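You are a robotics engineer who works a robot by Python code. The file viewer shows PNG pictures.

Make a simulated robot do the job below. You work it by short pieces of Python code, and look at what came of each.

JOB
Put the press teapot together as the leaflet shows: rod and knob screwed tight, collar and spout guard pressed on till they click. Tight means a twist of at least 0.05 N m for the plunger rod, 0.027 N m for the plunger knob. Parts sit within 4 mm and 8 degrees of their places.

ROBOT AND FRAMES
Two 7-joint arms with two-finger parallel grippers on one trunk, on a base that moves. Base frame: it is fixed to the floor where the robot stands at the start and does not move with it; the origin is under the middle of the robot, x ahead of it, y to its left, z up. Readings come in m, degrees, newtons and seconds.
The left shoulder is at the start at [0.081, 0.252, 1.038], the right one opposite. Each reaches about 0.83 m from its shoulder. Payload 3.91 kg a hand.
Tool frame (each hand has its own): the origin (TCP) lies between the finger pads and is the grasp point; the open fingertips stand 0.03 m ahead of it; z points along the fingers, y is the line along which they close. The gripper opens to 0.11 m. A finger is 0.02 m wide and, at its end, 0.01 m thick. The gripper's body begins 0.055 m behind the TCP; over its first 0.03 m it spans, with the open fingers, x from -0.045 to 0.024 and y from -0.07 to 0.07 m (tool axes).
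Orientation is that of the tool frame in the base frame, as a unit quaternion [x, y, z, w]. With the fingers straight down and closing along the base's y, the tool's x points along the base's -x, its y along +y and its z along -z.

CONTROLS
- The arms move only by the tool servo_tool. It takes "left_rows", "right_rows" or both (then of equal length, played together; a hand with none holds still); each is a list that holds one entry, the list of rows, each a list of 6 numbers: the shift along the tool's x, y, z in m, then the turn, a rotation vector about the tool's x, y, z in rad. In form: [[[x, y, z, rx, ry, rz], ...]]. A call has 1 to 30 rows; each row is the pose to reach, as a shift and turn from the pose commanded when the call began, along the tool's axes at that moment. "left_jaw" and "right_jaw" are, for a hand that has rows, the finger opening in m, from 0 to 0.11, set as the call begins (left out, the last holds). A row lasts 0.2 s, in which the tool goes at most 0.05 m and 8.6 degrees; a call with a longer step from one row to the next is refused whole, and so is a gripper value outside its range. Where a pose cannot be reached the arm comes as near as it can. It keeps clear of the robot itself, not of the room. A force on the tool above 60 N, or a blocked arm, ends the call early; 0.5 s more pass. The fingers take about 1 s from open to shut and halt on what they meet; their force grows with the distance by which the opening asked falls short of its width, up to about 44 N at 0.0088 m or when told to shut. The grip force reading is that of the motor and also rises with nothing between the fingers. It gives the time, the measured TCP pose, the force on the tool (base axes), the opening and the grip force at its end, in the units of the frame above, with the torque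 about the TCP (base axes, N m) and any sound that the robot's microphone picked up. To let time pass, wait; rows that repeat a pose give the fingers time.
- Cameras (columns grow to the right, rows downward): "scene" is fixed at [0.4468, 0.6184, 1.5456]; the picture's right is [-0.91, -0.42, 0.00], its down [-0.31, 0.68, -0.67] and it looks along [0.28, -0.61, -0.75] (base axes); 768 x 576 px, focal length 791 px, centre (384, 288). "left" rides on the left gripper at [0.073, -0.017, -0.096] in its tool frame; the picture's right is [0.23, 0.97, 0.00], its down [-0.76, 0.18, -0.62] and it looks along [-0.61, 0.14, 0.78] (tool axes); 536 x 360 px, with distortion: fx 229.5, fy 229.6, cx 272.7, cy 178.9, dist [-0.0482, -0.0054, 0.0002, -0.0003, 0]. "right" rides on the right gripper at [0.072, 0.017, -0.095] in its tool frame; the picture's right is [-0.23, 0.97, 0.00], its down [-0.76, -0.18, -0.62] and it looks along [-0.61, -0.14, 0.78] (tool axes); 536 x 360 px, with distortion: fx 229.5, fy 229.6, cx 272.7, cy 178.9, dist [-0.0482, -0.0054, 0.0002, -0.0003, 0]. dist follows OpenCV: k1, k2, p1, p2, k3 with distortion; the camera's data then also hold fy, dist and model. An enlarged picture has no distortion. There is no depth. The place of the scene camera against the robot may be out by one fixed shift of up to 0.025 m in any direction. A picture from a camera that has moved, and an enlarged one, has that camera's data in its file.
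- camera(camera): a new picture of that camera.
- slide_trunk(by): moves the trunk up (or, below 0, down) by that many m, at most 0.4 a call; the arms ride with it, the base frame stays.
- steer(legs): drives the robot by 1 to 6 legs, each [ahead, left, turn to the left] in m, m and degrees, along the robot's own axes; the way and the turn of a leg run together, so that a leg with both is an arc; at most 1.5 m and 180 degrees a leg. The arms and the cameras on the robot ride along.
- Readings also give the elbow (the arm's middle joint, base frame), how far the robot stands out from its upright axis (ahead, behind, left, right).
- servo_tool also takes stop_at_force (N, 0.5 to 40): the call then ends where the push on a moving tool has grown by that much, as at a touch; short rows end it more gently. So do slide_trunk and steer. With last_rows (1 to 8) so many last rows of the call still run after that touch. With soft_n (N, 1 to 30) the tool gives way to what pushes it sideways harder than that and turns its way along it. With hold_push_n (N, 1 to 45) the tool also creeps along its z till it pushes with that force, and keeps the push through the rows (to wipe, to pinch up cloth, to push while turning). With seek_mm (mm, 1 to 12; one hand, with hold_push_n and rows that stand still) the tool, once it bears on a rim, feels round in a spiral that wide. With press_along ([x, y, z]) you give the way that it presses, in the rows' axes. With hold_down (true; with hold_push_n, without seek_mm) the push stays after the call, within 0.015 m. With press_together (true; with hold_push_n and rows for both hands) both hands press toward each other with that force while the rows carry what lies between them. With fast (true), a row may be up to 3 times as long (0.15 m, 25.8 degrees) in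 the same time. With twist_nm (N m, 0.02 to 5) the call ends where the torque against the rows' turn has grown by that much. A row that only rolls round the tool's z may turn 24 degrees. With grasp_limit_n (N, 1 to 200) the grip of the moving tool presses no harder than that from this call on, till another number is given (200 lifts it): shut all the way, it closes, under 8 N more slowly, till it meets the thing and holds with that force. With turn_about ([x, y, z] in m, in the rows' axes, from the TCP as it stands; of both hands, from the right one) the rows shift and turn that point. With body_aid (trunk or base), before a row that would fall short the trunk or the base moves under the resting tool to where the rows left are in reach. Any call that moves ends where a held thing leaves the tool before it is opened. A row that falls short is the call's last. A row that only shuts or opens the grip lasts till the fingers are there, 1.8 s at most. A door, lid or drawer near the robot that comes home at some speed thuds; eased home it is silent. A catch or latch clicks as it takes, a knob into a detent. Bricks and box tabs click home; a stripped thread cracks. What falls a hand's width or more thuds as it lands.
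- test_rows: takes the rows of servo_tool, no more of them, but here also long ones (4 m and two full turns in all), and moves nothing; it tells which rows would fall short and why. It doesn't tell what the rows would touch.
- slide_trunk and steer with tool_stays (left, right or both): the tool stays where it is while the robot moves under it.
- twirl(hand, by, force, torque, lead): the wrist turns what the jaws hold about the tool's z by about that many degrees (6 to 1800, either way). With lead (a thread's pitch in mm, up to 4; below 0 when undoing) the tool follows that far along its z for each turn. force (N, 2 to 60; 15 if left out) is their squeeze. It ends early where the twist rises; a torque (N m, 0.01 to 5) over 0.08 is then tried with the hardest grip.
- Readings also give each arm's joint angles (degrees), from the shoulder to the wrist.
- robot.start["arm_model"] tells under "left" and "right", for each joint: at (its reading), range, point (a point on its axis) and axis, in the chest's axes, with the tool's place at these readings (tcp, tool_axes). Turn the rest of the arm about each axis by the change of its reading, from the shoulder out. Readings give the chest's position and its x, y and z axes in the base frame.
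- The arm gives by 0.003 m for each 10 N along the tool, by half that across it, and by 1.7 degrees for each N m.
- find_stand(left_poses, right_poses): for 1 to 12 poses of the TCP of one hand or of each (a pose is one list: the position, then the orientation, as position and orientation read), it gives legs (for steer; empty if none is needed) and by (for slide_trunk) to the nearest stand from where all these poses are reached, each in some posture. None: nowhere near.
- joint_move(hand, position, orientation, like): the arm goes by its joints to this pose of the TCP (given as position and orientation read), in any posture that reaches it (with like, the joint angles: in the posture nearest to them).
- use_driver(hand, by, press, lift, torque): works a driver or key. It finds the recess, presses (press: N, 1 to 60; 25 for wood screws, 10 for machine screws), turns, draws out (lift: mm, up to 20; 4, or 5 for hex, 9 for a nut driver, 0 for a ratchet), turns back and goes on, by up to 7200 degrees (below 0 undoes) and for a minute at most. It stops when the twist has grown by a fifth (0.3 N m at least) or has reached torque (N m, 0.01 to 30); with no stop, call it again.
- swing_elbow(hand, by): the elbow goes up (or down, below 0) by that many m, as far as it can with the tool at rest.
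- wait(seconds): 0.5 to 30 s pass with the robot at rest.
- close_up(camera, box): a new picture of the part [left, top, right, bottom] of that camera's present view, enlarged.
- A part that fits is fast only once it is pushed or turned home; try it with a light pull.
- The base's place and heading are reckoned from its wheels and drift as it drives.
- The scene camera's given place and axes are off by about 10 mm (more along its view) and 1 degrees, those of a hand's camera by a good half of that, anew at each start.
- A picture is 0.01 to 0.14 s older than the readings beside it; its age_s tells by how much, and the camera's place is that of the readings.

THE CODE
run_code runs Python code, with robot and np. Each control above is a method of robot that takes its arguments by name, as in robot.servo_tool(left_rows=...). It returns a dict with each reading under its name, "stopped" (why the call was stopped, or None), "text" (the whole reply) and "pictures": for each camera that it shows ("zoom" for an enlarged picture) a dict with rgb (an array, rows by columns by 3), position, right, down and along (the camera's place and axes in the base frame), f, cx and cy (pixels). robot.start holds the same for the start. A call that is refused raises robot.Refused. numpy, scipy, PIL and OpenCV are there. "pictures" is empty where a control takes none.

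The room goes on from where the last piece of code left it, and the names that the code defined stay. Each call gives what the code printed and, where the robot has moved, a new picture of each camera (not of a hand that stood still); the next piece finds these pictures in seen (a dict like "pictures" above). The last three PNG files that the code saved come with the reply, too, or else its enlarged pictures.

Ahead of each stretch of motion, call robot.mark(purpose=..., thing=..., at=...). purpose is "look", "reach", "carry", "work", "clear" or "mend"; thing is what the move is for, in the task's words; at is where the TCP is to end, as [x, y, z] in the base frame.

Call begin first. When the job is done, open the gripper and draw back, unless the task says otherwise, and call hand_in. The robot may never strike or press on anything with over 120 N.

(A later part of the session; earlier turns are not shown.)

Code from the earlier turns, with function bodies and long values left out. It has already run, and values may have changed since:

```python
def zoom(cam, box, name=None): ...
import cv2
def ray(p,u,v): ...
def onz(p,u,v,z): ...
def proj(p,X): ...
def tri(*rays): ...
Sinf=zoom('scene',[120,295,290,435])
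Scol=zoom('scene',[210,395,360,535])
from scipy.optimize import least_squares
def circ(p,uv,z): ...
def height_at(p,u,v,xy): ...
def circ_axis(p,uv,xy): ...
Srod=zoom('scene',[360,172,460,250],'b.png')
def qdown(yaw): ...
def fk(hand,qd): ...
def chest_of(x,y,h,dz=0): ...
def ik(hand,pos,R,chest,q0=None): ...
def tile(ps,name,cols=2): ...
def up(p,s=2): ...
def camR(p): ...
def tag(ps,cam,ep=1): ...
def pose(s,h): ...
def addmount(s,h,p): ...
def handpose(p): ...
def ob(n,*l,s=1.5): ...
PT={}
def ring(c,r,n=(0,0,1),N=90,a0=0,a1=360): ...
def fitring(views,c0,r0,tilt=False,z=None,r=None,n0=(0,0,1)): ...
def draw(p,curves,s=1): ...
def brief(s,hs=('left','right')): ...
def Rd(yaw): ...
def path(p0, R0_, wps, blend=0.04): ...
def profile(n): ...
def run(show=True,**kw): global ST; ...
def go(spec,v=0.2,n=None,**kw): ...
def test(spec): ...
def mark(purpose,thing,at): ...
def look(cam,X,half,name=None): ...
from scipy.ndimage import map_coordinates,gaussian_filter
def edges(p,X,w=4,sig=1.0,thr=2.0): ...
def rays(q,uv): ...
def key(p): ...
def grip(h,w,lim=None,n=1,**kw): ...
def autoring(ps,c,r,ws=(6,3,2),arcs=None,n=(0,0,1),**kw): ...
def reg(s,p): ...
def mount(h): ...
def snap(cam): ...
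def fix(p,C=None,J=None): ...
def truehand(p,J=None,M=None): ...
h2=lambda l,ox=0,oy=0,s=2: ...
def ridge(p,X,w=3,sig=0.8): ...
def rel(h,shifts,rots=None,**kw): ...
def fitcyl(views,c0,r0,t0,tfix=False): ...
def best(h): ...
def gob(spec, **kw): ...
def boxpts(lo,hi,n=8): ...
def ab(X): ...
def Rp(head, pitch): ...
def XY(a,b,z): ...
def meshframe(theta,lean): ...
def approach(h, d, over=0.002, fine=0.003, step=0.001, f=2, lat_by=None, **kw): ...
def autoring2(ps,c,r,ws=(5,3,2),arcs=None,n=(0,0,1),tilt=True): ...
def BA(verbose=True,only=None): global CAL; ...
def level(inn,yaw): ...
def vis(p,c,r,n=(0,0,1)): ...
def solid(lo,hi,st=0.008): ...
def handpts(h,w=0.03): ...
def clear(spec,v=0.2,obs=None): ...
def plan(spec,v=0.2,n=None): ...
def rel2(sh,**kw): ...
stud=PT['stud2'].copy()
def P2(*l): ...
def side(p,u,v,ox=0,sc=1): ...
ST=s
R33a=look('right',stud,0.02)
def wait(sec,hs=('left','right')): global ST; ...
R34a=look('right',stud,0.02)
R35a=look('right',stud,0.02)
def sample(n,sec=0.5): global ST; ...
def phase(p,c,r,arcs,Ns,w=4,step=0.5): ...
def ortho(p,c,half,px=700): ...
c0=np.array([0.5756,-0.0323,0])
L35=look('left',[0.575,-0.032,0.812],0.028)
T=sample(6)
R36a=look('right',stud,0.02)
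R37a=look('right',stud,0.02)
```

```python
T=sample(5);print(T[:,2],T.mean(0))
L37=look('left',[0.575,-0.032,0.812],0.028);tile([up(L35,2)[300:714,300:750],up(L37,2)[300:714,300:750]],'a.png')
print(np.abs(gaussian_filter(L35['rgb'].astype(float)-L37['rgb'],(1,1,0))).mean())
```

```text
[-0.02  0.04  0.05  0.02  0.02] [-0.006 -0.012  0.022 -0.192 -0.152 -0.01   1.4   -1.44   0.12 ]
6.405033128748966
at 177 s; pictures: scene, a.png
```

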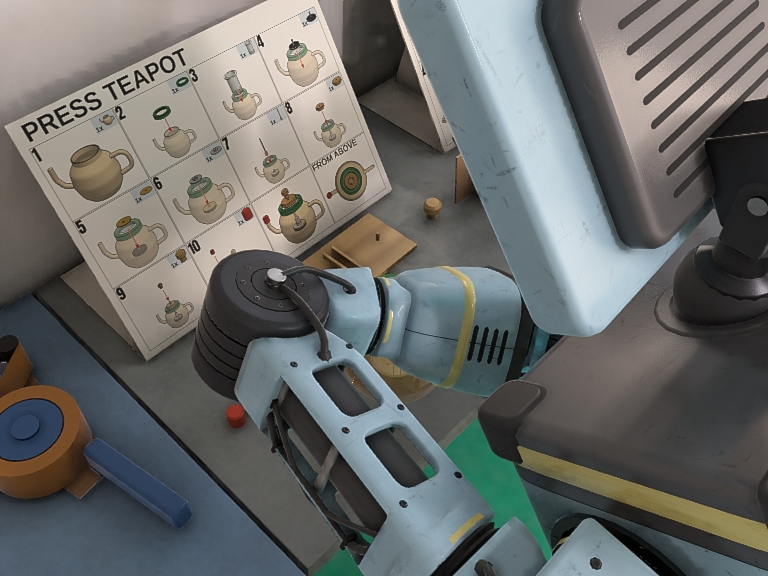

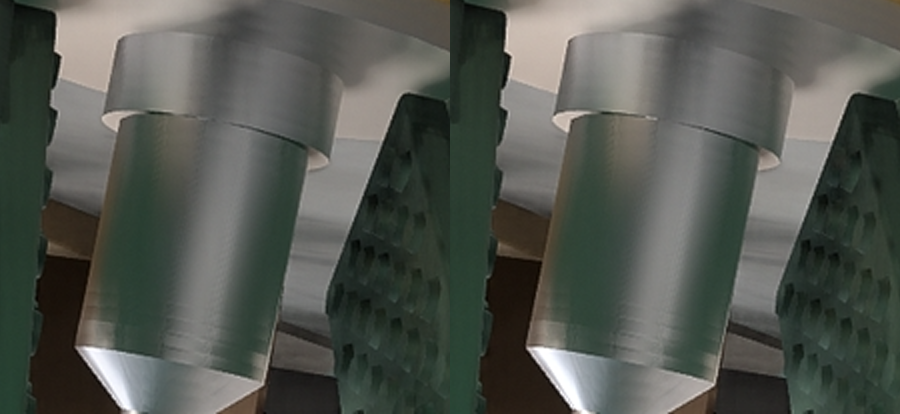

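```python
s=run(right_rows=[[[0,0,0,0,0,float(np.radians(a))] for a in (0,8,16,24)]],twist_nm=0.07,grasp_limit_n=28,right_jaw=0.0)
R38a=look('right',stud,0.02)
tile([ortho(p,c0+[0,0,0.836],0.01,500) for p in (R37a,R38a)],'a.png')
```

```text
t 179.0 stopped: None
  right [ 0.5752 -0.033   0.9241] yaw 166.2 z [ 0. -0. -1.] F [0.2, 1.5, 1.9] T [0.03, 0.0, 0.01] w 0.0044 g 26.3 q [128.7, 40.8, -80.3, 128.2, -79.0, 97.7, 83.0]
  > right joints allow a turn about the tool's z of: [90.0, -250.0]
at 179 s; pictures: scene, right, a.png
```

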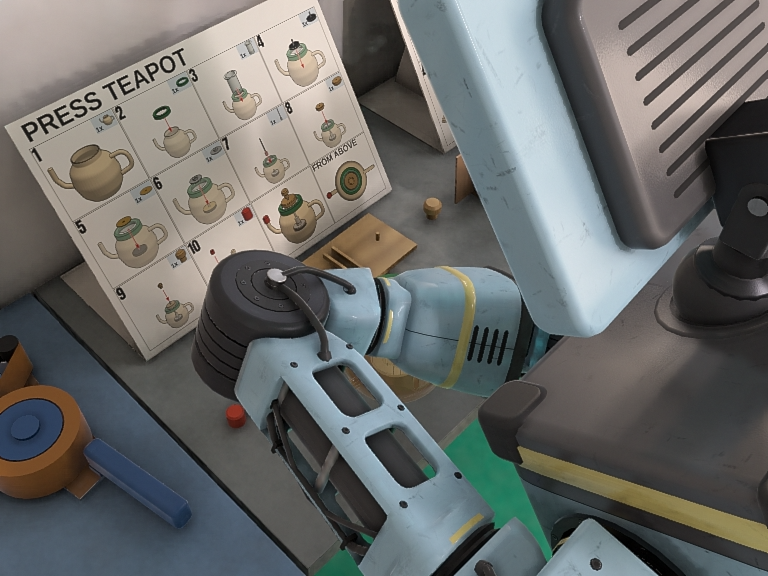

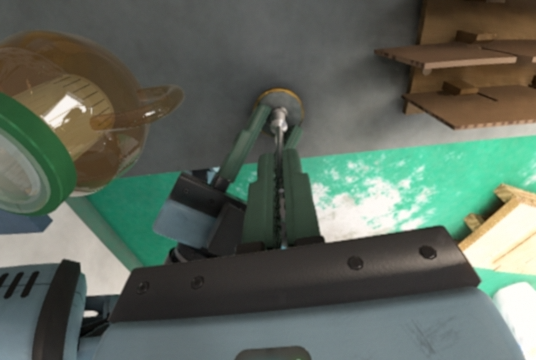

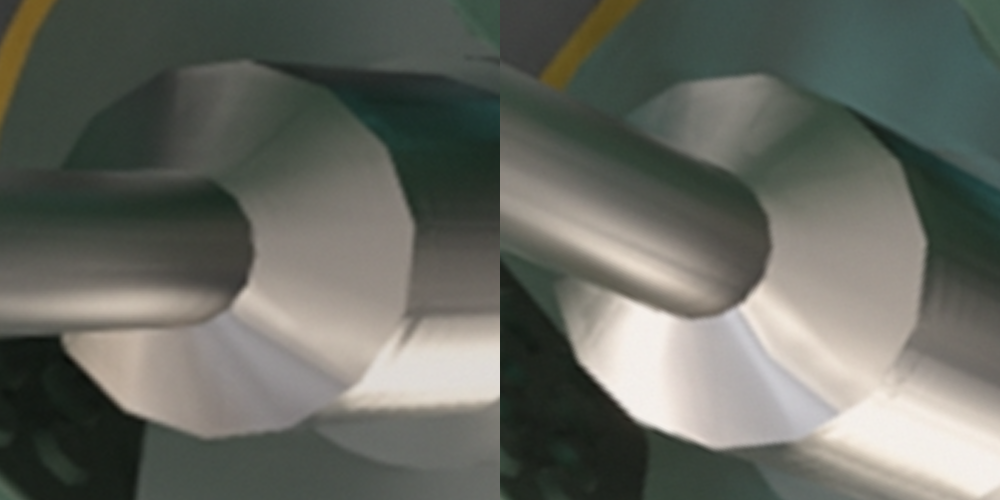

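```python
s=run(right_rows=[[[0,0,0,0,0,float(np.radians(a))] for a in (0,14,28,42)]],twist_nm=0.07,grasp_limit_n=38,right_jaw=0.0)
R39a=look('right',stud,0.02)
tile([ortho(p,c0+[0,0,0.836],0.01,500) for p in (R38a,R39a)],'a.png')
```

```text
t 180.1 stopped: stopped in row 4 (right hand): the torque grew by the amount asked; the commanded pose is now the measured one
  right [ 0.5749 -0.0317  0.9225] yaw 151.8 z [ 0. -0. -1.] F [-0.1, 0.4, 0.6] T [0.04, 0.01, -0.05] w 0.0044 g 42.9 q [130.3, 40.9, -81.5, 128.3, -78.3, 96.9, 97.5]
  > right joints allow a turn about the tool's z of: [80.0, -270.0]
  > stopped in row 4 (right hand): the torque grew by the amount asked; the commanded pose is now the measured one
at 180 s; pictures: scene, right, a.png
```

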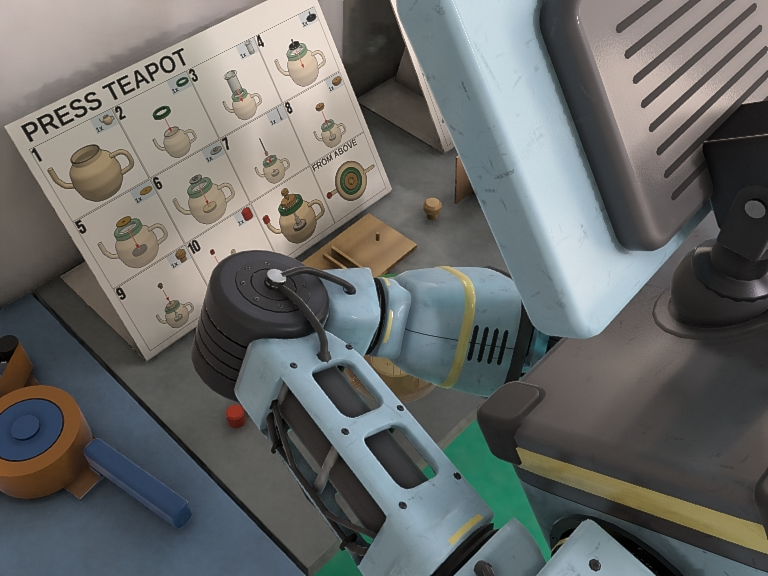

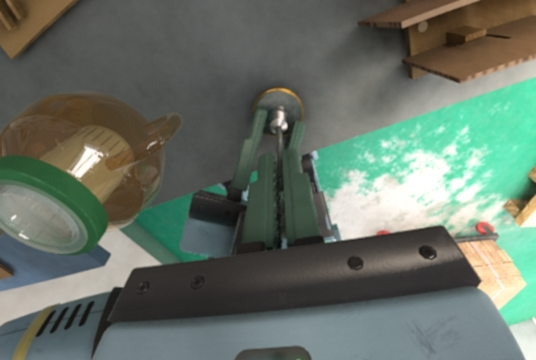

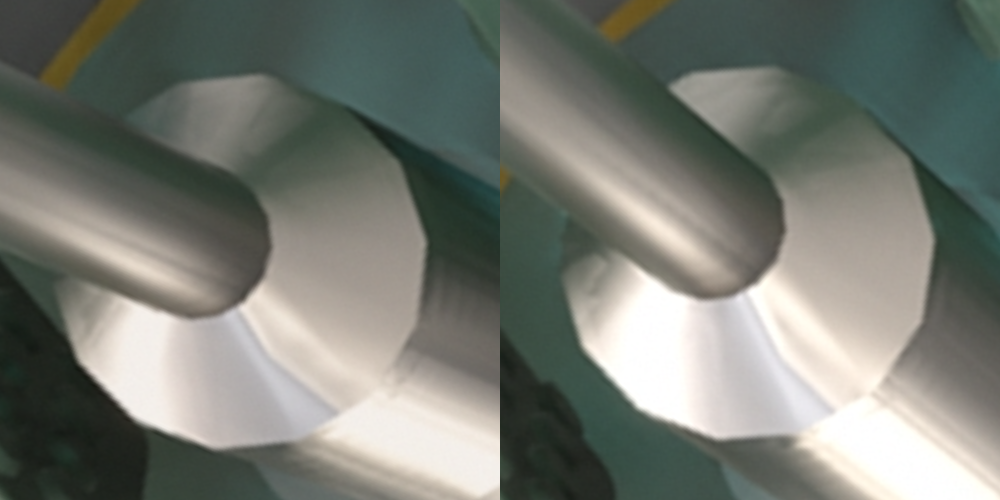

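```python
tl,Rl=pose(ST,'left');tr_,Rr=pose(ST,'right');lid=PT['lid']
hov=np.r_[0.6715,0.1185,1.054]
w={'left':[(tl-0.035*Rl[:,2]+[0,0,0.015],Rl,0.02),(XY(0.525,0.29,0.99),Rp(-48,68),0.05),(XY(0.70,0.42,0.99),Rd(-45),0.06),(np.r_[lid[:2],0.90],Rd(-45),0.02),(np.r_[lid[:2],0.865],Rd(-45))],
   'right':[(tr_+[0,0,0.04],Rr,0.02),(np.r_[tr_[:2],1.075],Rd(-180),0.05),(hov+[0,0,0.021],Rd(-95),0.02),(hov,Rd(-95))]}
DELAY={'right':10}
clear(w,0.2);print(robot.test_rows(**plan(w,0.2))['text'])
```

```text
('left', 'pot') min 0.022 at row 8/32, end 0.063
('left forearm', 'pot') min 0.046 at row 1/32, end 0.126
('left', 'card') min 0.093 at row 1/32, end 0.289
('left forearm', 'card') min 0.216 at row 1/32, end 0.328
('right', 'pot') min 0.055 at row 1/32, end 0.100
('right forearm', 'pot') min 0.170 at row 1/32, end 0.213
('right', 'card') min 0.079 at row 1/32, end 0.290
('right forearm', 'card') min 0.127 at row 1/32, end 0.174
hands min 0.016 at row 4/32, end 0.070
Traceback (most recent call last):
  File "code89", line 7, in <module>
    clear(w,0.2);print(robot.test_rows(**plan(w,0.2))['text'])
                       ~~~~~~~~~~~~~~~^^^^^^^^^^^^^^^
Refused: the rows must be a list of 1 to 30 entries
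at 180 s; pictures: none, as the robot has not moved
```

```python
w['left'][0]=(tl-0.04*Rl[:,2]+[0,0,0.006],Rl,0.02);w['left'][-1]=(np.r_[lid[:2],0.875],Rd(-45));w['left'].insert(0,(tl+[0,0,0.008],Rl,0.003))
DELAY={'right':9}
clear(w,0.22);tr=robot.test_rows(**plan(w,0.22))['text'];print(tr)
if 'every row' in tr:
    mark('carry','plunger',[0.6715,0.1185,0.951])
    s=gob(w,v=0.22)
DELAY={}
```

```text
('left', 'pot') min 0.022 at row 8/30, end 0.067
('left forearm', 'pot') min 0.046 at row 1/30, end 0.132
('left', 'card') min 0.090 at row 1/30, end 0.291
('left forearm', 'card') min 0.213 at row 1/30, end 0.333
('right', 'pot') min 0.055 at row 1/30, end 0.100
('right forearm', 'pot') min 0.170 at row 1/30, end 0.213
('right', 'card') min 0.079 at row 1/30, end 0.290
('right forearm', 'card') min 0.127 at row 1/30, end 0.174
hands min 0.018 at row 1/30, end 0.069
left hand would fall short: row 6, 7, 8 (row 6: the arm would meet the robot's body; short by 0.019 m and 4.0 degrees; another posture of the arm reaches the last pose; with body_aid the robot looks for a place from which the rows are in reach)
at 180 s; pictures: scene
```

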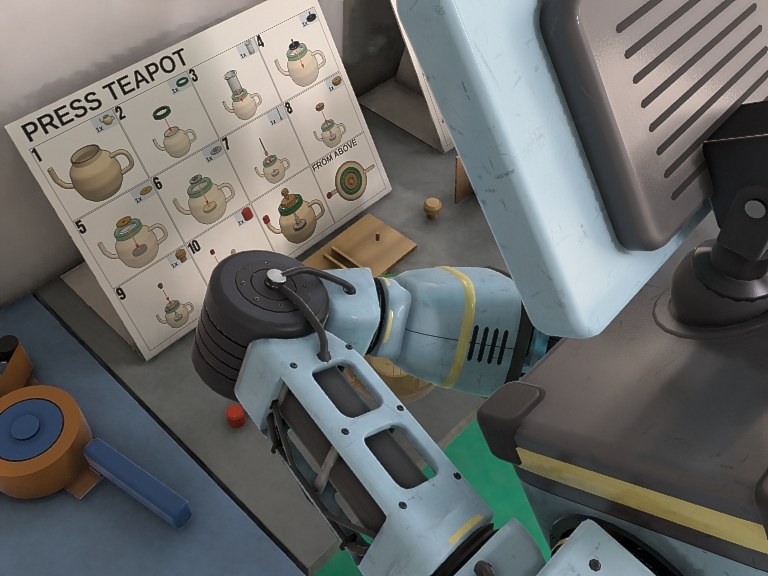

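```python
tail=[(XY(0.70,0.42,0.99),Rd(-45),0.06),(np.r_[lid[:2],0.90],Rd(-45),0.02),(np.r_[lid[:2],0.875],Rd(-45))]
V=[[(tl+[0,0,0.008],Rl,0.003),(tl-0.03*Rl[:,2]+[0,0,0.008],Rp(-62,42),0.02),(XY(0.525,0.24,0.945),Rp(-62,60),0.04),(XY(0.56,0.32,1.0),Rp(-55,80),0.05)],
   [(tl+[0,0,0.008],Rl,0.003),(tl-0.03*Rl[:,2]+[0,0,0.008],Rp(-62,42),0.02),(XY(0.535,0.25,0.965),Rp(-68,58),0.04),(XY(0.57,0.32,1.0),Rp(-58,78),0.05)]]
DELAY={'right':9}
for v_ in V:
    w['left']=v_+tail;clear(w,0.225);print(robot.test_rows(**plan(w,0.225))['text'])
DELAY={}
```

```text
('left', 'pot') min 0.016 at row 8/29, end 0.067
('left forearm', 'pot') min 0.046 at row 1/29, end 0.133
('left', 'card') min 0.090 at row 1/29, end 0.291
('left forearm', 'card') min 0.213 at row 1/29, end 0.333
('right', 'pot') min 0.055 at row 1/29, end 0.100
('right forearm', 'pot') min 0.170 at row 1/29, end 0.213
('right', 'card') min 0.079 at row 1/29, end 0.290
('right forearm', 'card') min 0.127 at row 1/29, end 0.174
hands min 0.015 at row 5/29, end 0.069
every row is in reach
('left', 'pot') min 0.020 at row 7/29, end 0.067
('left forearm', 'pot') min 0.046 at row 1/29, end 0.134
('left', 'card') min 0.090 at row 1/29, end 0.291
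('left forearm', 'card') min 0.213 at row 1/29, end 0.333
('right', 'pot') min 0.055 at row 1/29, end 0.100
('right forearm', 'pot') min 0.170 at row 1/29, end 0.213
('right', 'card') min 0.079 at row 1/29, end 0.290
('right forearm', 'card') min 0.127 at row 1/29, end 0.174
hands min 0.013 at row 4/29, end 0.069
every row is in reach
at 180 s; pictures: scene
```

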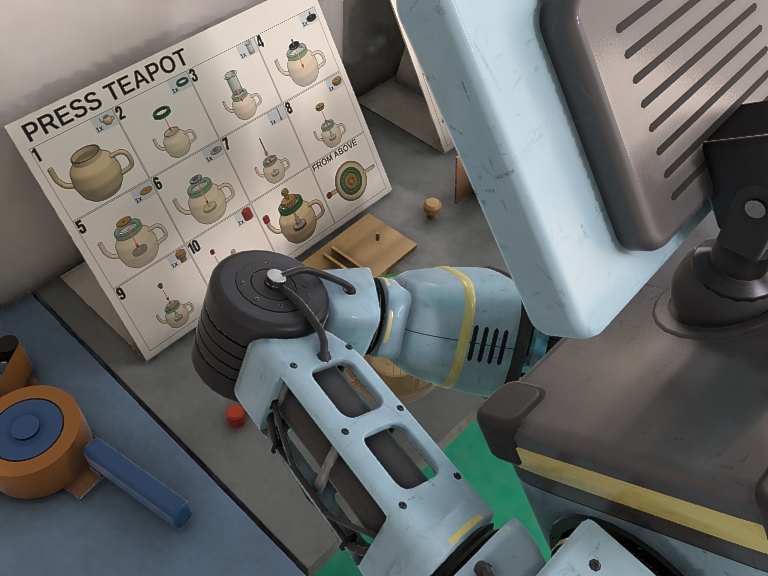

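```python
w['left']=[(tl+[0,0,0.010],Rl,0.003),(tl-0.032*Rl[:,2]+[0,0,0.010],Rp(-62,42),0.02),(XY(0.522,0.243,0.955),Rp(-63,60),0.04),(XY(0.56,0.32,1.015),Rp(-55,80),0.05),(XY(0.715,0.415,1.0),Rd(-45),0.06)]+tail[1:]
DELAY={'right':9}
clear(w,0.225);tr=robot.test_rows(**plan(w,0.225))['text'];print(tr)
if 'every row' in tr:
    mark('carry','plunger',[0.6715,0.1185,0.951])
    s=gob(w,v=0.225)
DELAY={}
```

```text
('left', 'pot') min 0.026 at row 7/29, end 0.067
('left forearm', 'pot') min 0.046 at row 1/29, end 0.133
('left', 'card') min 0.090 at row 1/29, end 0.291
('left forearm', 'card') min 0.213 at row 1/29, end 0.333
('right', 'pot') min 0.055 at row 1/29, end 0.100
('right forearm', 'pot') min 0.170 at row 1/29, end 0.213
('right', 'card') min 0.079 at row 1/29, end 0.290
('right forearm', 'card') min 0.127 at row 1/29, end 0.174
hands min 0.015 at row 4/29, end 0.069
every row is in reach
t 186.2 stopped: None
  left [0.8509 0.1406 0.8698] yaw -45.3 z [-0.006  0.016 -1.   ] F [-0.7, -0.2, -0.1] T [0.02, 0.02, 0.0] w 0.0253 g 0.0 q [132.7, 21.4, -99.8, 78.8, -80.5, 86.2, -149.8]
  right [0.672  0.1189 1.0542] yaw -94.8 z [ 0.001 -0.004 -1.   ] F [0.2, 0.0, -0.7] T [-0.03, 0.03, 0.01] w 0.0044 g 43.5 q [146.1, 7.4, -79.5, 90.4, -67.4, 102.4, -16.8]
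  > left joints allow a turn about the tool's z of: [20.0, -340.0]
  > right joints allow a turn about the tool's z of: [200.0, -160.0]
at 186 s; pictures: scene, right, left
```

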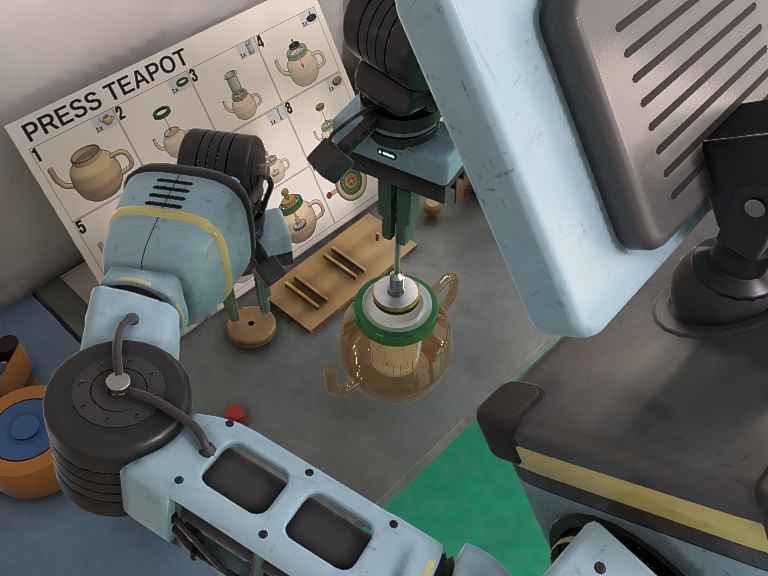

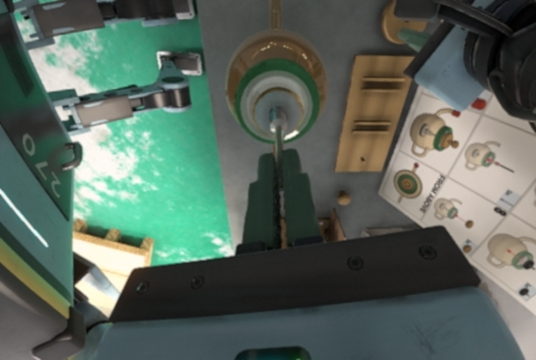

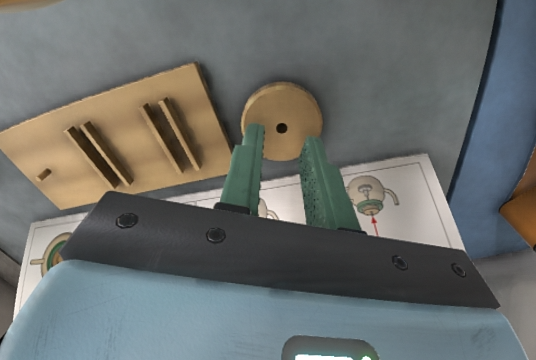

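```python
X=[0.6715,0.1185,0.93]
R40=snap('right');R40a=look('right',X,0.042);S40=look('scene',X,0.045)
L40=snap('left');L40a=look('left',lid,0.033)
t,R=truehand(R40);m0=t+R@[0,0,0.1148]
tile([draw(R40a,[ring(m0,0.025,N=24),ring([0.6715,0.1185,0.924],0.037,N=24)],2)[:,150:950],draw(S40,[ring(m0,0.025,N=24),ring([0.6715,0.1185,0.924],0.037,N=24)])],'a.png')
tile([draw(L40a,[ring(lid,0.0041,N=12),ring(lid,0.027,N=24)],1.5)],'b.png',1)
```

```text
at 186 s; pictures: a.png, b.png
```

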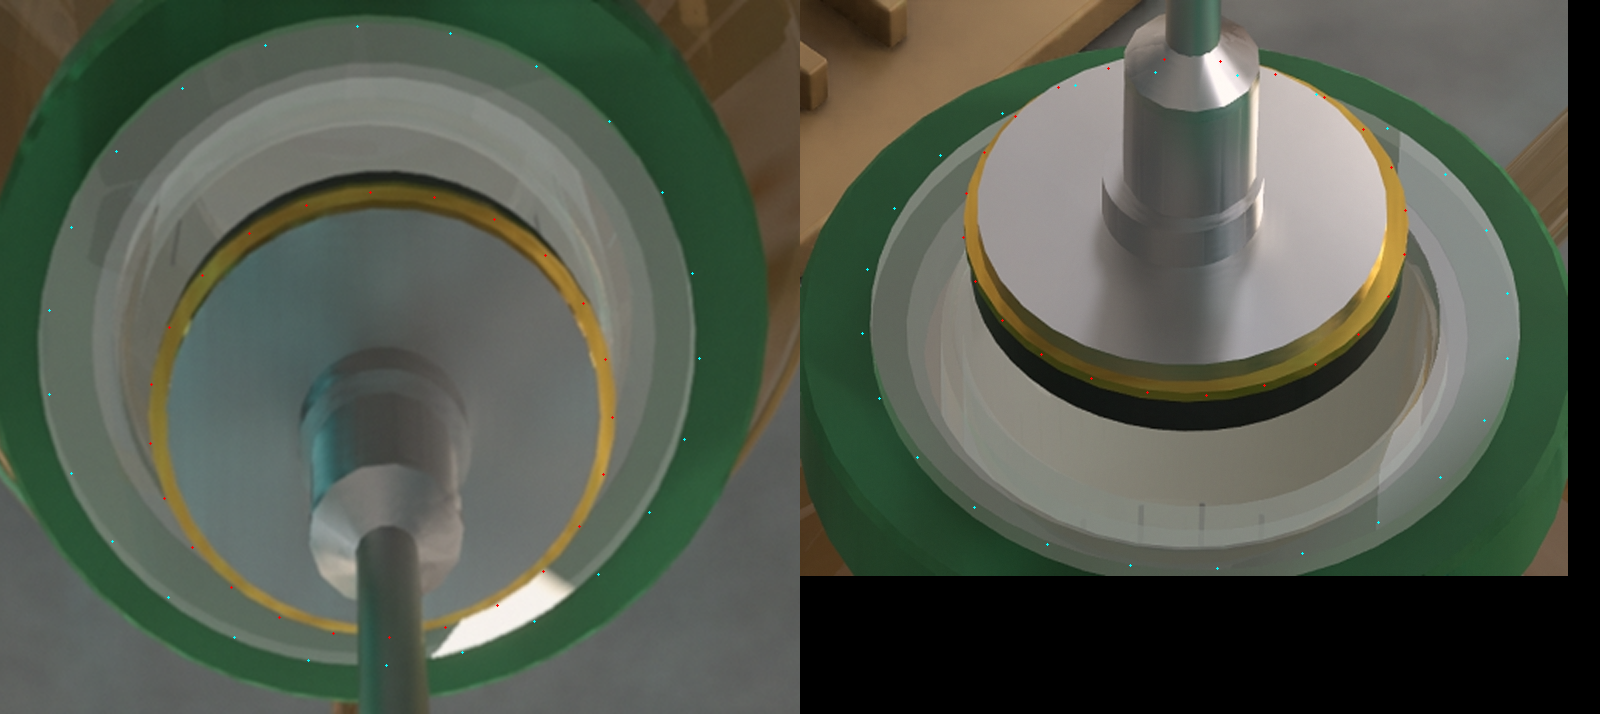

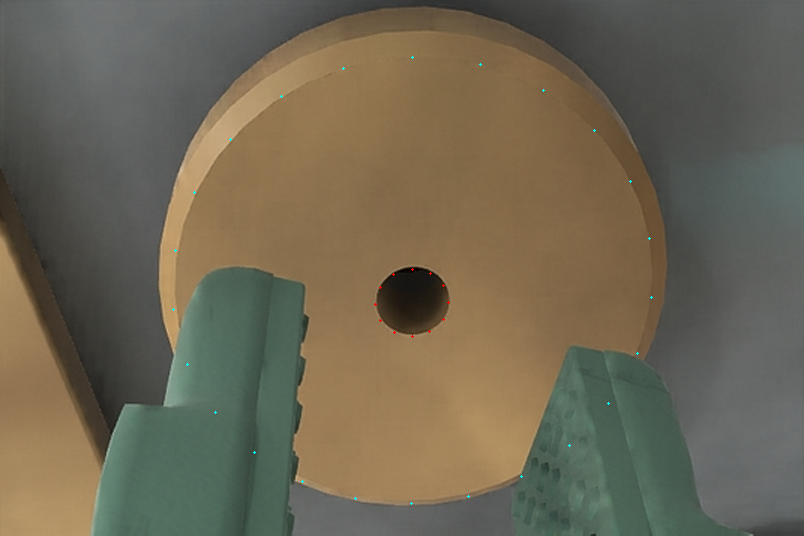

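```python
fv=[(R40a,h2([(39,345),(697,340),(375,15),(340,665),(140,108),(600,108)],-150)),(S40,[(71,320),(720,325),(200,117),(580,121)])]
x,e=fitcyl(fv,[0.671,0.119,0.924],0.037,0.003,True);print(x,e);cI=x[:3].copy()
m,n,e,vm=autoring2([R40a,S40],m0,0.025,ws=(4,3,2),arcs=[[(170,370)],[(190,260),(330,390)]],tilt=False);print(m,n,e,cI-m)
print(fitring([(S40,[(128,330),(640,330),(400,505)])],cI,0.028,z=cI[2]))
print('collar',fitring([(R40a,h2([(768,330),(350,702),(0,222)],-150)),(S40,[(0,290),(340,48),(450,48),(700,165)])],cI,0.045,z=0.9195))
```

```text
[0.6709 0.1184 0.9234 0.0374 0.003 ] 0.06737648698521698
[0.6722 0.1181 0.9385] [0. 0. 1.] 0.09581330657284365 [-0.0013  0.0003 -0.015 ]
(array([0.6725, 0.1168, 0.9234]), np.float64(0.02946462315750025), array([0., 0., 1.]), 2.9328518780236124e-09)
collar (array([0.6717, 0.118 , 0.9195]), np.float64(0.04483223374737121), array([0., 0., 1.]), 0.28804379610353203)
at 186 s; pictures: none, as the robot has not moved
```

```python
mark('carry','plunger',[0.671,0.1184,0.952])
s=rel('right',[[-0.0012,0.0002,-z] for z in np.r_[0.003,0.006,np.arange(0.010,0.0951,0.005),0.098,0.100,0.102,0.104,0.106,0.108]],stop_at_force=3)
R41=snap('right');R41a=look('right',[0.671,0.118,0.89],0.05);S41=look('scene',[0.671,0.118,0.885],0.075)
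tile([up(R41a,1.5),S41['rgb']],'a.png')
```

```text
t 191.6 stopped: stopped in row 25 (right hand): the force on the tool changed by as much as was asked; the commanded pose now lies on the row's line, as far along as the tool got
  right [0.6712 0.1188 0.9545] yaw -94.8 z [ 0.001 -0.004 -1.   ] F [-0.2, -0.4, 0.2] T [0.01, -0.04, 0.0] w 0.0044 g 44.2 q [137.1, 9.2, -85.6, 99.4, -76.1, 94.3, -13.2]
  > right joints allow a turn about the tool's z of: [200.0, -160.0]
  > stopped in row 25 (right hand): the force on the tool changed by as much as was asked; the commanded pose now lies on the row's line, as far along as the tool got
at 192 s; pictures: scene, right, a.png
```

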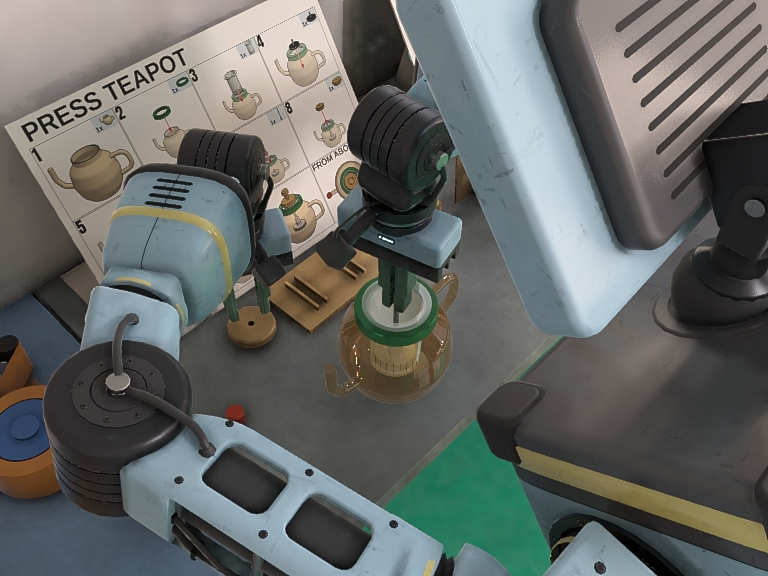

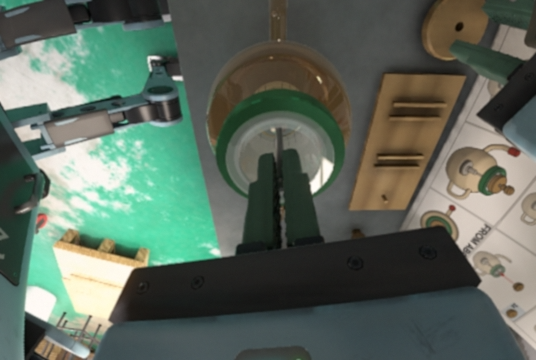

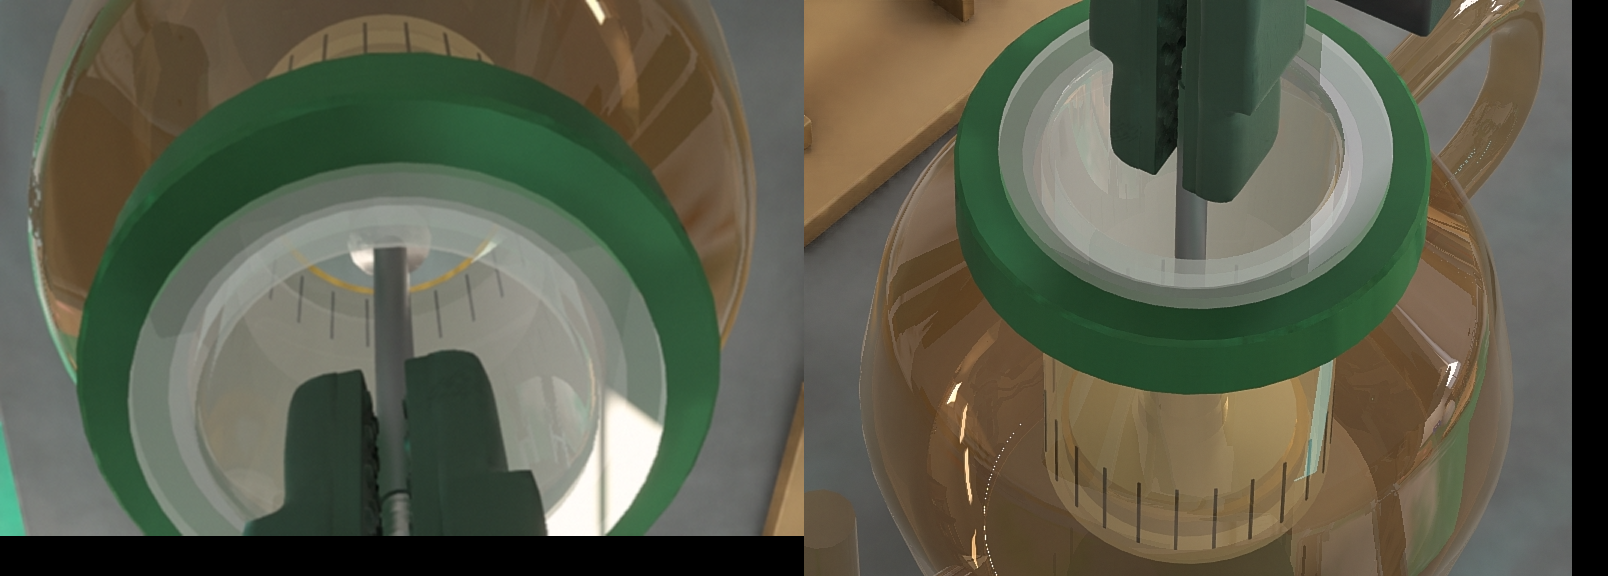

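```python
def ringz(p,uv,xy,r):
    o,D=rays(fix(p),uv)
    f=lambda z:np.linalg.norm((o+D*((z[0]-o[2])/D[:,2])[:,None])[:,:2]-xy[:2],axis=1)-r
    return f
def prof(p,uv,xy,z0,r0):
    o,D=rays(fix(p),uv)
    return least_squares(lambda x:np.linalg.norm((o+D*((x[0]-o[2])/D[:,2])[:,None])[:,:2]-xy[:2],axis=1)-x[1],[z0,r0],x_scale=0.001).x
lc=onz(fix(Sinf),573.5,116.5,lid[2])
print('lid band top',prof(Sinf,[(476,128),(570,200),(676,118)],lc,0.818,0.029),'bottom',prof(Sinf,[(485,175),(572,219),(668,168)],lc,0.81,0.029))
kn=PT['knob'];kc=onz(fix(Srod),551,223,kn[2])
print('knob band top',prof(Srod,[(484,240),(550,285),(618,242)],kc,0.822,0.0115),'bottom',prof(Srod,[(483,275),(548,319),(615,280)],kc,0.812,0.0115),'neck',prof(Srod,[(504,325),(546,352),(588,328)],kc,0.80,0.0075))
gd=PT['guard'];gc=onz(fix(Scol),179,67,gd[2])
print('guard',prof(Scol,[(140,75),(180,103),(219,72)],gc,0.818,0.01),prof(Scol,[(148,112),(183,137),(223,102)],gc,0.80,0.01))
tl,Rl=truehand(L40);c=autoring([L40a],lid,0.0041,ws=(5,3),z=lid[2])[0];print(c,tl)
```

```text
lid band top [0.8175 0.0291] bottom [0.8085 0.029 ]
knob band top [0.8225 0.0125] bottom [0.8138 0.0124] neck [0.8011 0.008 ]
guard [0.8186 0.0106] [0.8017 0.0103]
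[0.8505 0.1425 0.8198] [0.8518 0.1408 0.8697]
at 192 s; pictures: none, as the robot has not moved
```

```python
t=pose(ST,'right')[0]
w={'right':[(t+[0,0,0.06],Rd(-95),0.025),(np.r_[kn[:2],0.99],Rd(-95),0.07),(np.r_[kn[:2],0.872],Rd(-95))],'left':[([0.8505,0.1424,0.852],Rd(-45),0.005),([0.8505,0.1424,0.840],Rd(-45))]}
clear(w,0.2);tr=robot.test_rows(**plan(w,0.2))['text'];print(tr)
if 'every row' in tr:
    mark('clear','plunger',t+[0,0,0.06])
    s=grip('right',0.014,show=False)
    mark('reach','lid',[0.8505,0.1424,0.840])
    s=gob(w,v=0.2,right_jaw=0.026,left_jaw=0.072,grasp_limit_n=15)
    L42=snap('left');L42a=look('left',lid,0.036)
    c=autoring([L42a],lid,0.0041,ws=(12,5,3),z=lid[2])[0];c,n,e,_=autoring2([L42a],c,0.027,ws=(4,3,2),tilt=False,arcs=[[(80,190),(-75,-15)]]);tl,Rl=truehand(L42);inh=Rl.T@(c-tl);print(c,e,inh)
    tile([draw(L42a,[ring(c,0.027,N=24)],1.4)],'a.png',1)
```

```text
('left', 'pot') min 0.055 at row 15/15, end 0.055
('left forearm', 'pot') min 0.111 at row 15/15, end 0.111
('left', 'card') min 0.287 at row 15/15, end 0.287
('left forearm', 'card') min 0.318 at row 15/15, end 0.318
('right', 'pot') min 0.016 at row 1/15, end 0.129
('right forearm', 'pot') min 0.159 at row 1/15, end 0.193
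('right', 'card') min 0.027 at row 15/15, end 0.027
('right forearm', 'card') min 0.105 at row 15/15, end 0.105
hands min 0.049 at row 1/15, end 0.134
every row is in reach
t 196.0 stopped: None
  left [0.8501 0.1413 0.84  ] yaw -44.9 z [ 0.001  0.002 -1.   ] F [-0.4, -0.5, 0.0] T [0.02, -0.01, 0.0] w 0.0725 g 0.1 q [130.1, 22.2, -100.7, 80.3, -82.8, 82.9, -148.5]
  right [ 0.7315 -0.1412  0.8716] yaw -95.4 z [ 0.002  0.004 -1.   ] F [0.8, 0.3, 0.5] T [0.01, 0.03, -0.01] w 0.0261 g 0.0 q [126.1, 36.5, -89.1, 90.3, -87.9, 92.1, -50.1]
  > left joints allow a turn about the tool's z of: [20.0, -330.0]
  > right joints allow a turn about the tool's z of: [220.0, -120.0]
[0.8502 0.1414 0.8194] 0.07314671399601298 [-0.0001  0.0006  0.0212]
at 196 s; pictures: scene, right, left, a.png
```

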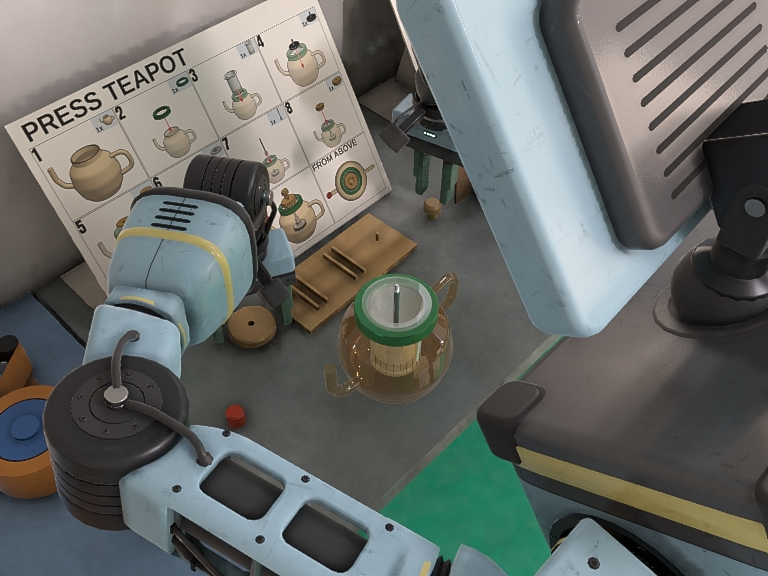

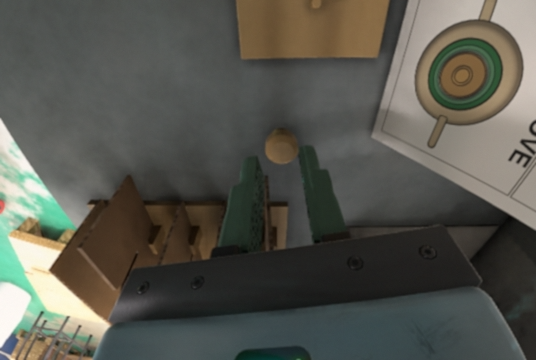

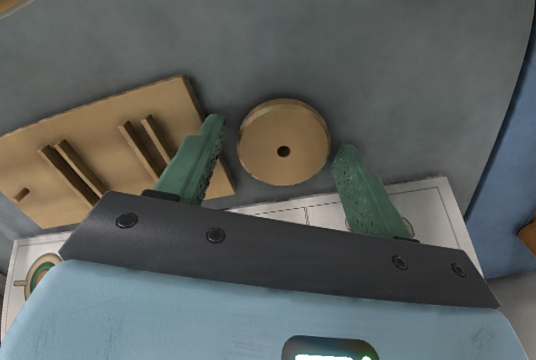

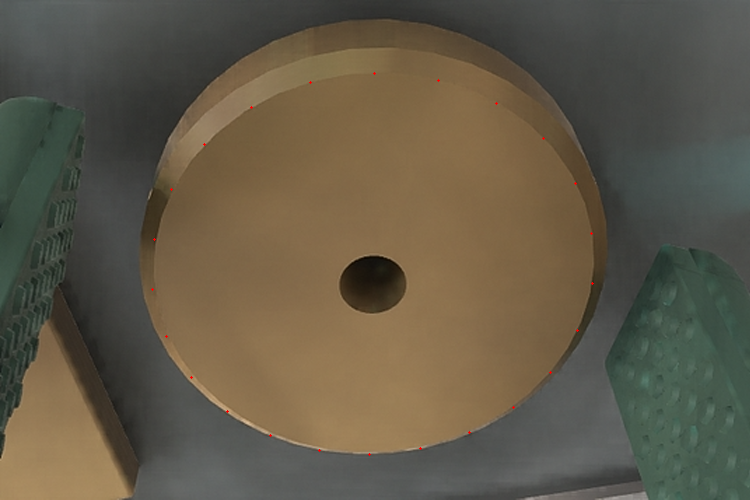

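```python
S42=look('scene',[0.671,0.1185,0.935],0.04,'b.png')
d=Rl@[0,0.0005,0.0008]
s=rel('left',[d,d,d],right_jaw=None,left_jaw=0.053,grasp_limit_n=15) if False else rel('left',[d,d,d],left_jaw=0.053,grasp_limit_n=15)
if 0.056<s['left_gripper_width']<0.060 and s['left_gripper_force']>8:
    tl=pose(ST,'left')[0];hov=np.array([0.671,0.1185,0.9525+0.005+0.0393])
    w={'left':[(np.r_[tl[:2],1.015],Rd(-45),0.06),(np.r_[hov[:2],1.015],Rd(-40),0.018),(hov,Rd(-40))]}
    clear(w,0.18);tr=robot.test_rows(**plan(w,0.18))['text'];print(tr)
    if 'every row' in tr:
        mark('carry','lid',[0.671,0.1185,0.955])
        s=gob(w,v=0.18)
        L43=snap('left');L43a=look('left',[0.671,0.1185,0.94],0.048);S43=look('scene',[0.671,0.1185,0.955],0.05)
        tile([up(L43a,1.5),S43['rgb']],'a.png')
```

```text
t 198.0 stopped: None
  left [0.8507 0.1407 0.8401] yaw -44.9 z [ 0.002 -0.001 -1.   ] F [-0.7, 0.1, 0.2] T [0.01, 0.01, -0.01] w 0.0565 g 11.6 q [130.0, 22.2, -100.7, 80.1, -82.9, 82.8, -148.7]
  > left joints allow a turn about the tool's z of: [20.0, -330.0]
('left', 'pot') min 0.044 at row 14/14, end 0.044
('left forearm', 'pot') min 0.113 at row 1/14, end 0.199
('left', 'card') min 0.253 at row 14/14, end 0.253
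('left forearm', 'card') min 0.319 at row 1/14, end 0.345
hands min 0.128 at row 9/14, end 0.133
every row is in reach
t 201.1 stopped: None
  left [0.6707 0.1193 0.996 ] yaw -40.0 z [-0.002  0.001 -1.   ] F [0.8, 0.0, -0.5] T [0.01, -0.01, -0.01] w 0.0565 g 11.9 q [147.9, 19.3, -90.7, 104.6, -66.0, 91.3, -115.3]
  > left joints allow a turn about the tool's z of: [60.0, -300.0]
at 201 s; pictures: scene, left, b.png, a.png
```

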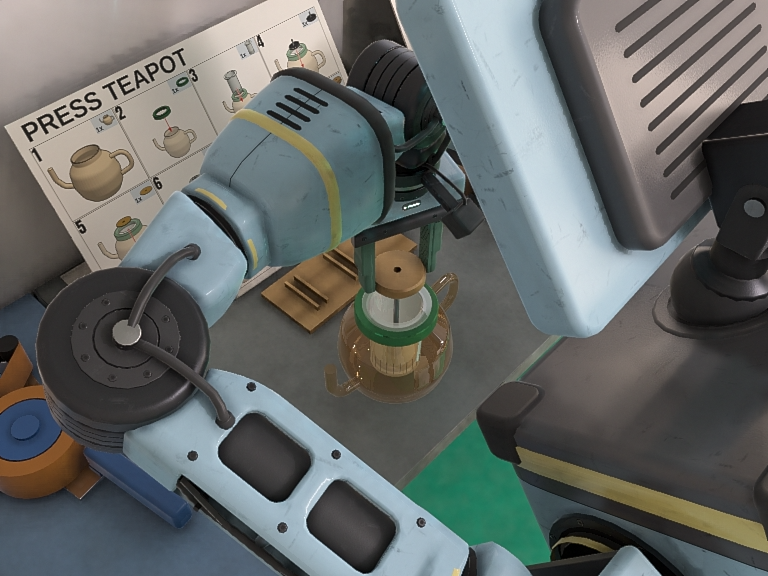

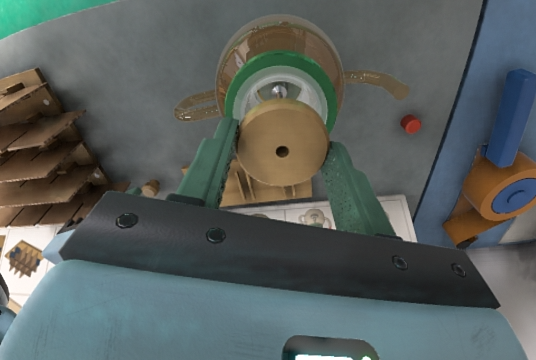

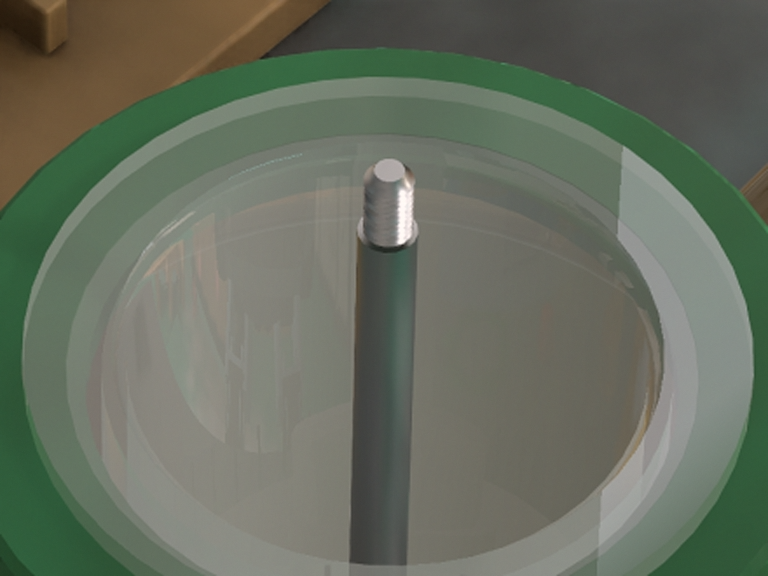

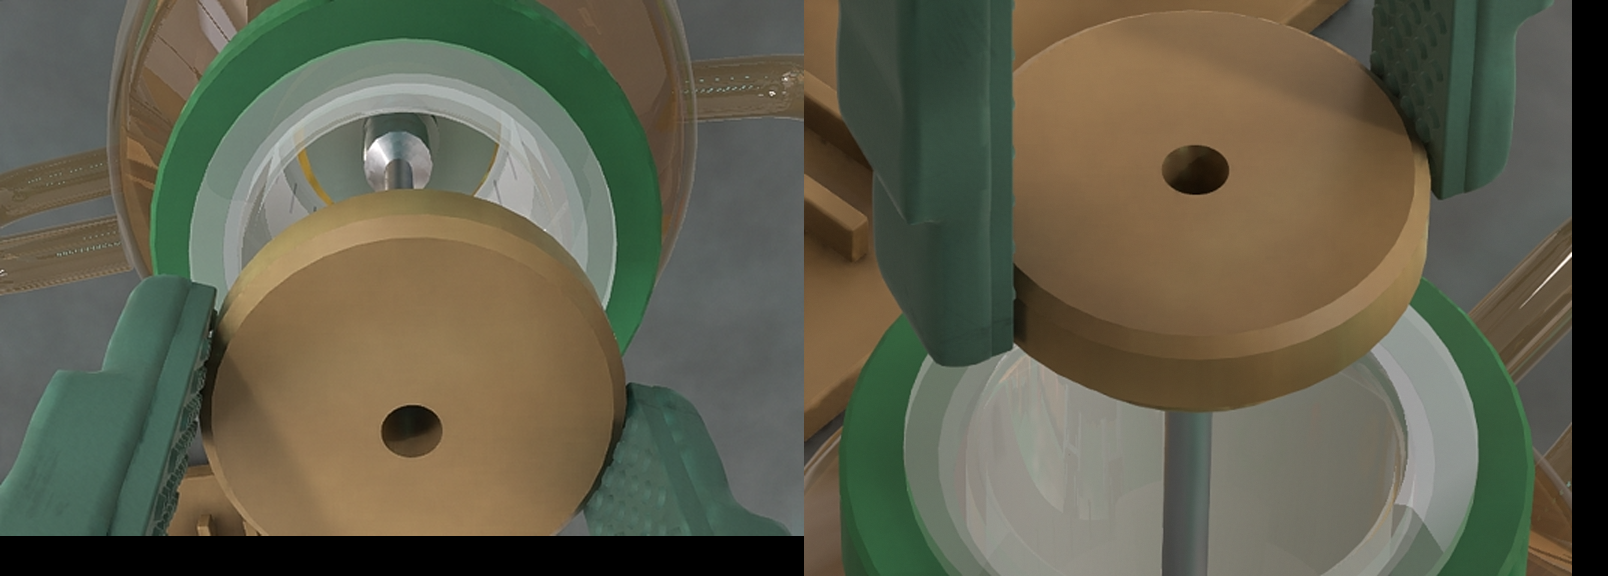

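```python
hole=P2((L43a,411.5,431,0,1.5),(S43,1195.5,170,804,1));print(hole)
def vline(obs,x0):
    # points on one vertical line: (pic,u,v,dz relative to the unknown top)
    f=lambda x:np.concatenate([(proj(fix(p),x+[0,0,dz])[0]-(u,v))*np.linalg.norm(x-p['position'])/p['f']*1000 for p,u,v,dz in obs])
    s=least_squares(f,x0,x_scale=0.001);return s.x,s.fun
rodT,e=vline([(S42,390,170,0),(L43a,*h2([(398,166)],s=1.5)[0],-0.0872)],np.array([0.671,0.1185,0.952]));print(rodT,e)
x,e=fitcyl([(S42,[(22,345),(753,355),(390,77)]),(L43a,h2([(190,250),(617,250),(400,38)],s=1.5))],cI,0.0374,0.003,True);print(x,e)
```

```text
(array([0.6706, 0.1193, 0.9771]), [9.093254380246952e-05, 9.09325438023597e-05])
[0.6708 0.1192 0.9533] [-0.1581 -0.0783 -0.1207 -0.2063]
[0.6705 0.1192 0.9259 0.0368 0.003 ] 0.07712360587149719
at 201 s; pictures: none, as the robot has not moved
```

```python
mark('carry','lid',[0.6707,0.1192,0.955])
s=rel('left',[[0.0001,0,-z] for z in (0.004,0.008,0.013,0.018,0.023,0.028,0.032,0.035,0.038,0.040,0.042,0.044,0.046,0.048)],stop_at_force=3)
L44=snap('left');L44a=look('left',[0.671,0.1185,0.935],0.048);S44=look('scene',[0.671,0.1185,0.935],0.05)
tile([up(L44a,1.5),S44['rgb']],'a.png')
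```

```text
t 204.1 stopped: stopped in row 12 (left hand): the force on the tool changed by as much as was asked; the commanded pose now lies on the row's line, as far along as the tool got
  left [0.6698 0.1186 0.9556] yaw -40.0 z [ 0.002 -0.001 -1.   ] F [-0.1, 0.8, 0.8] T [0.0, 0.0, -0.03] w 0.0565 g 12.4 q [145.1, 19.6, -93.8, 107.7, -69.9, 87.3, -113.8]
  > left joints allow a turn about the tool's z of: [60.0, -300.0]
  > stopped in row 12 (left hand): the force on the tool changed by as much as was asked; the commanded pose now lies on the row's line, as far along as the tool got
at 204 s; pictures: scene, left, a.png
```

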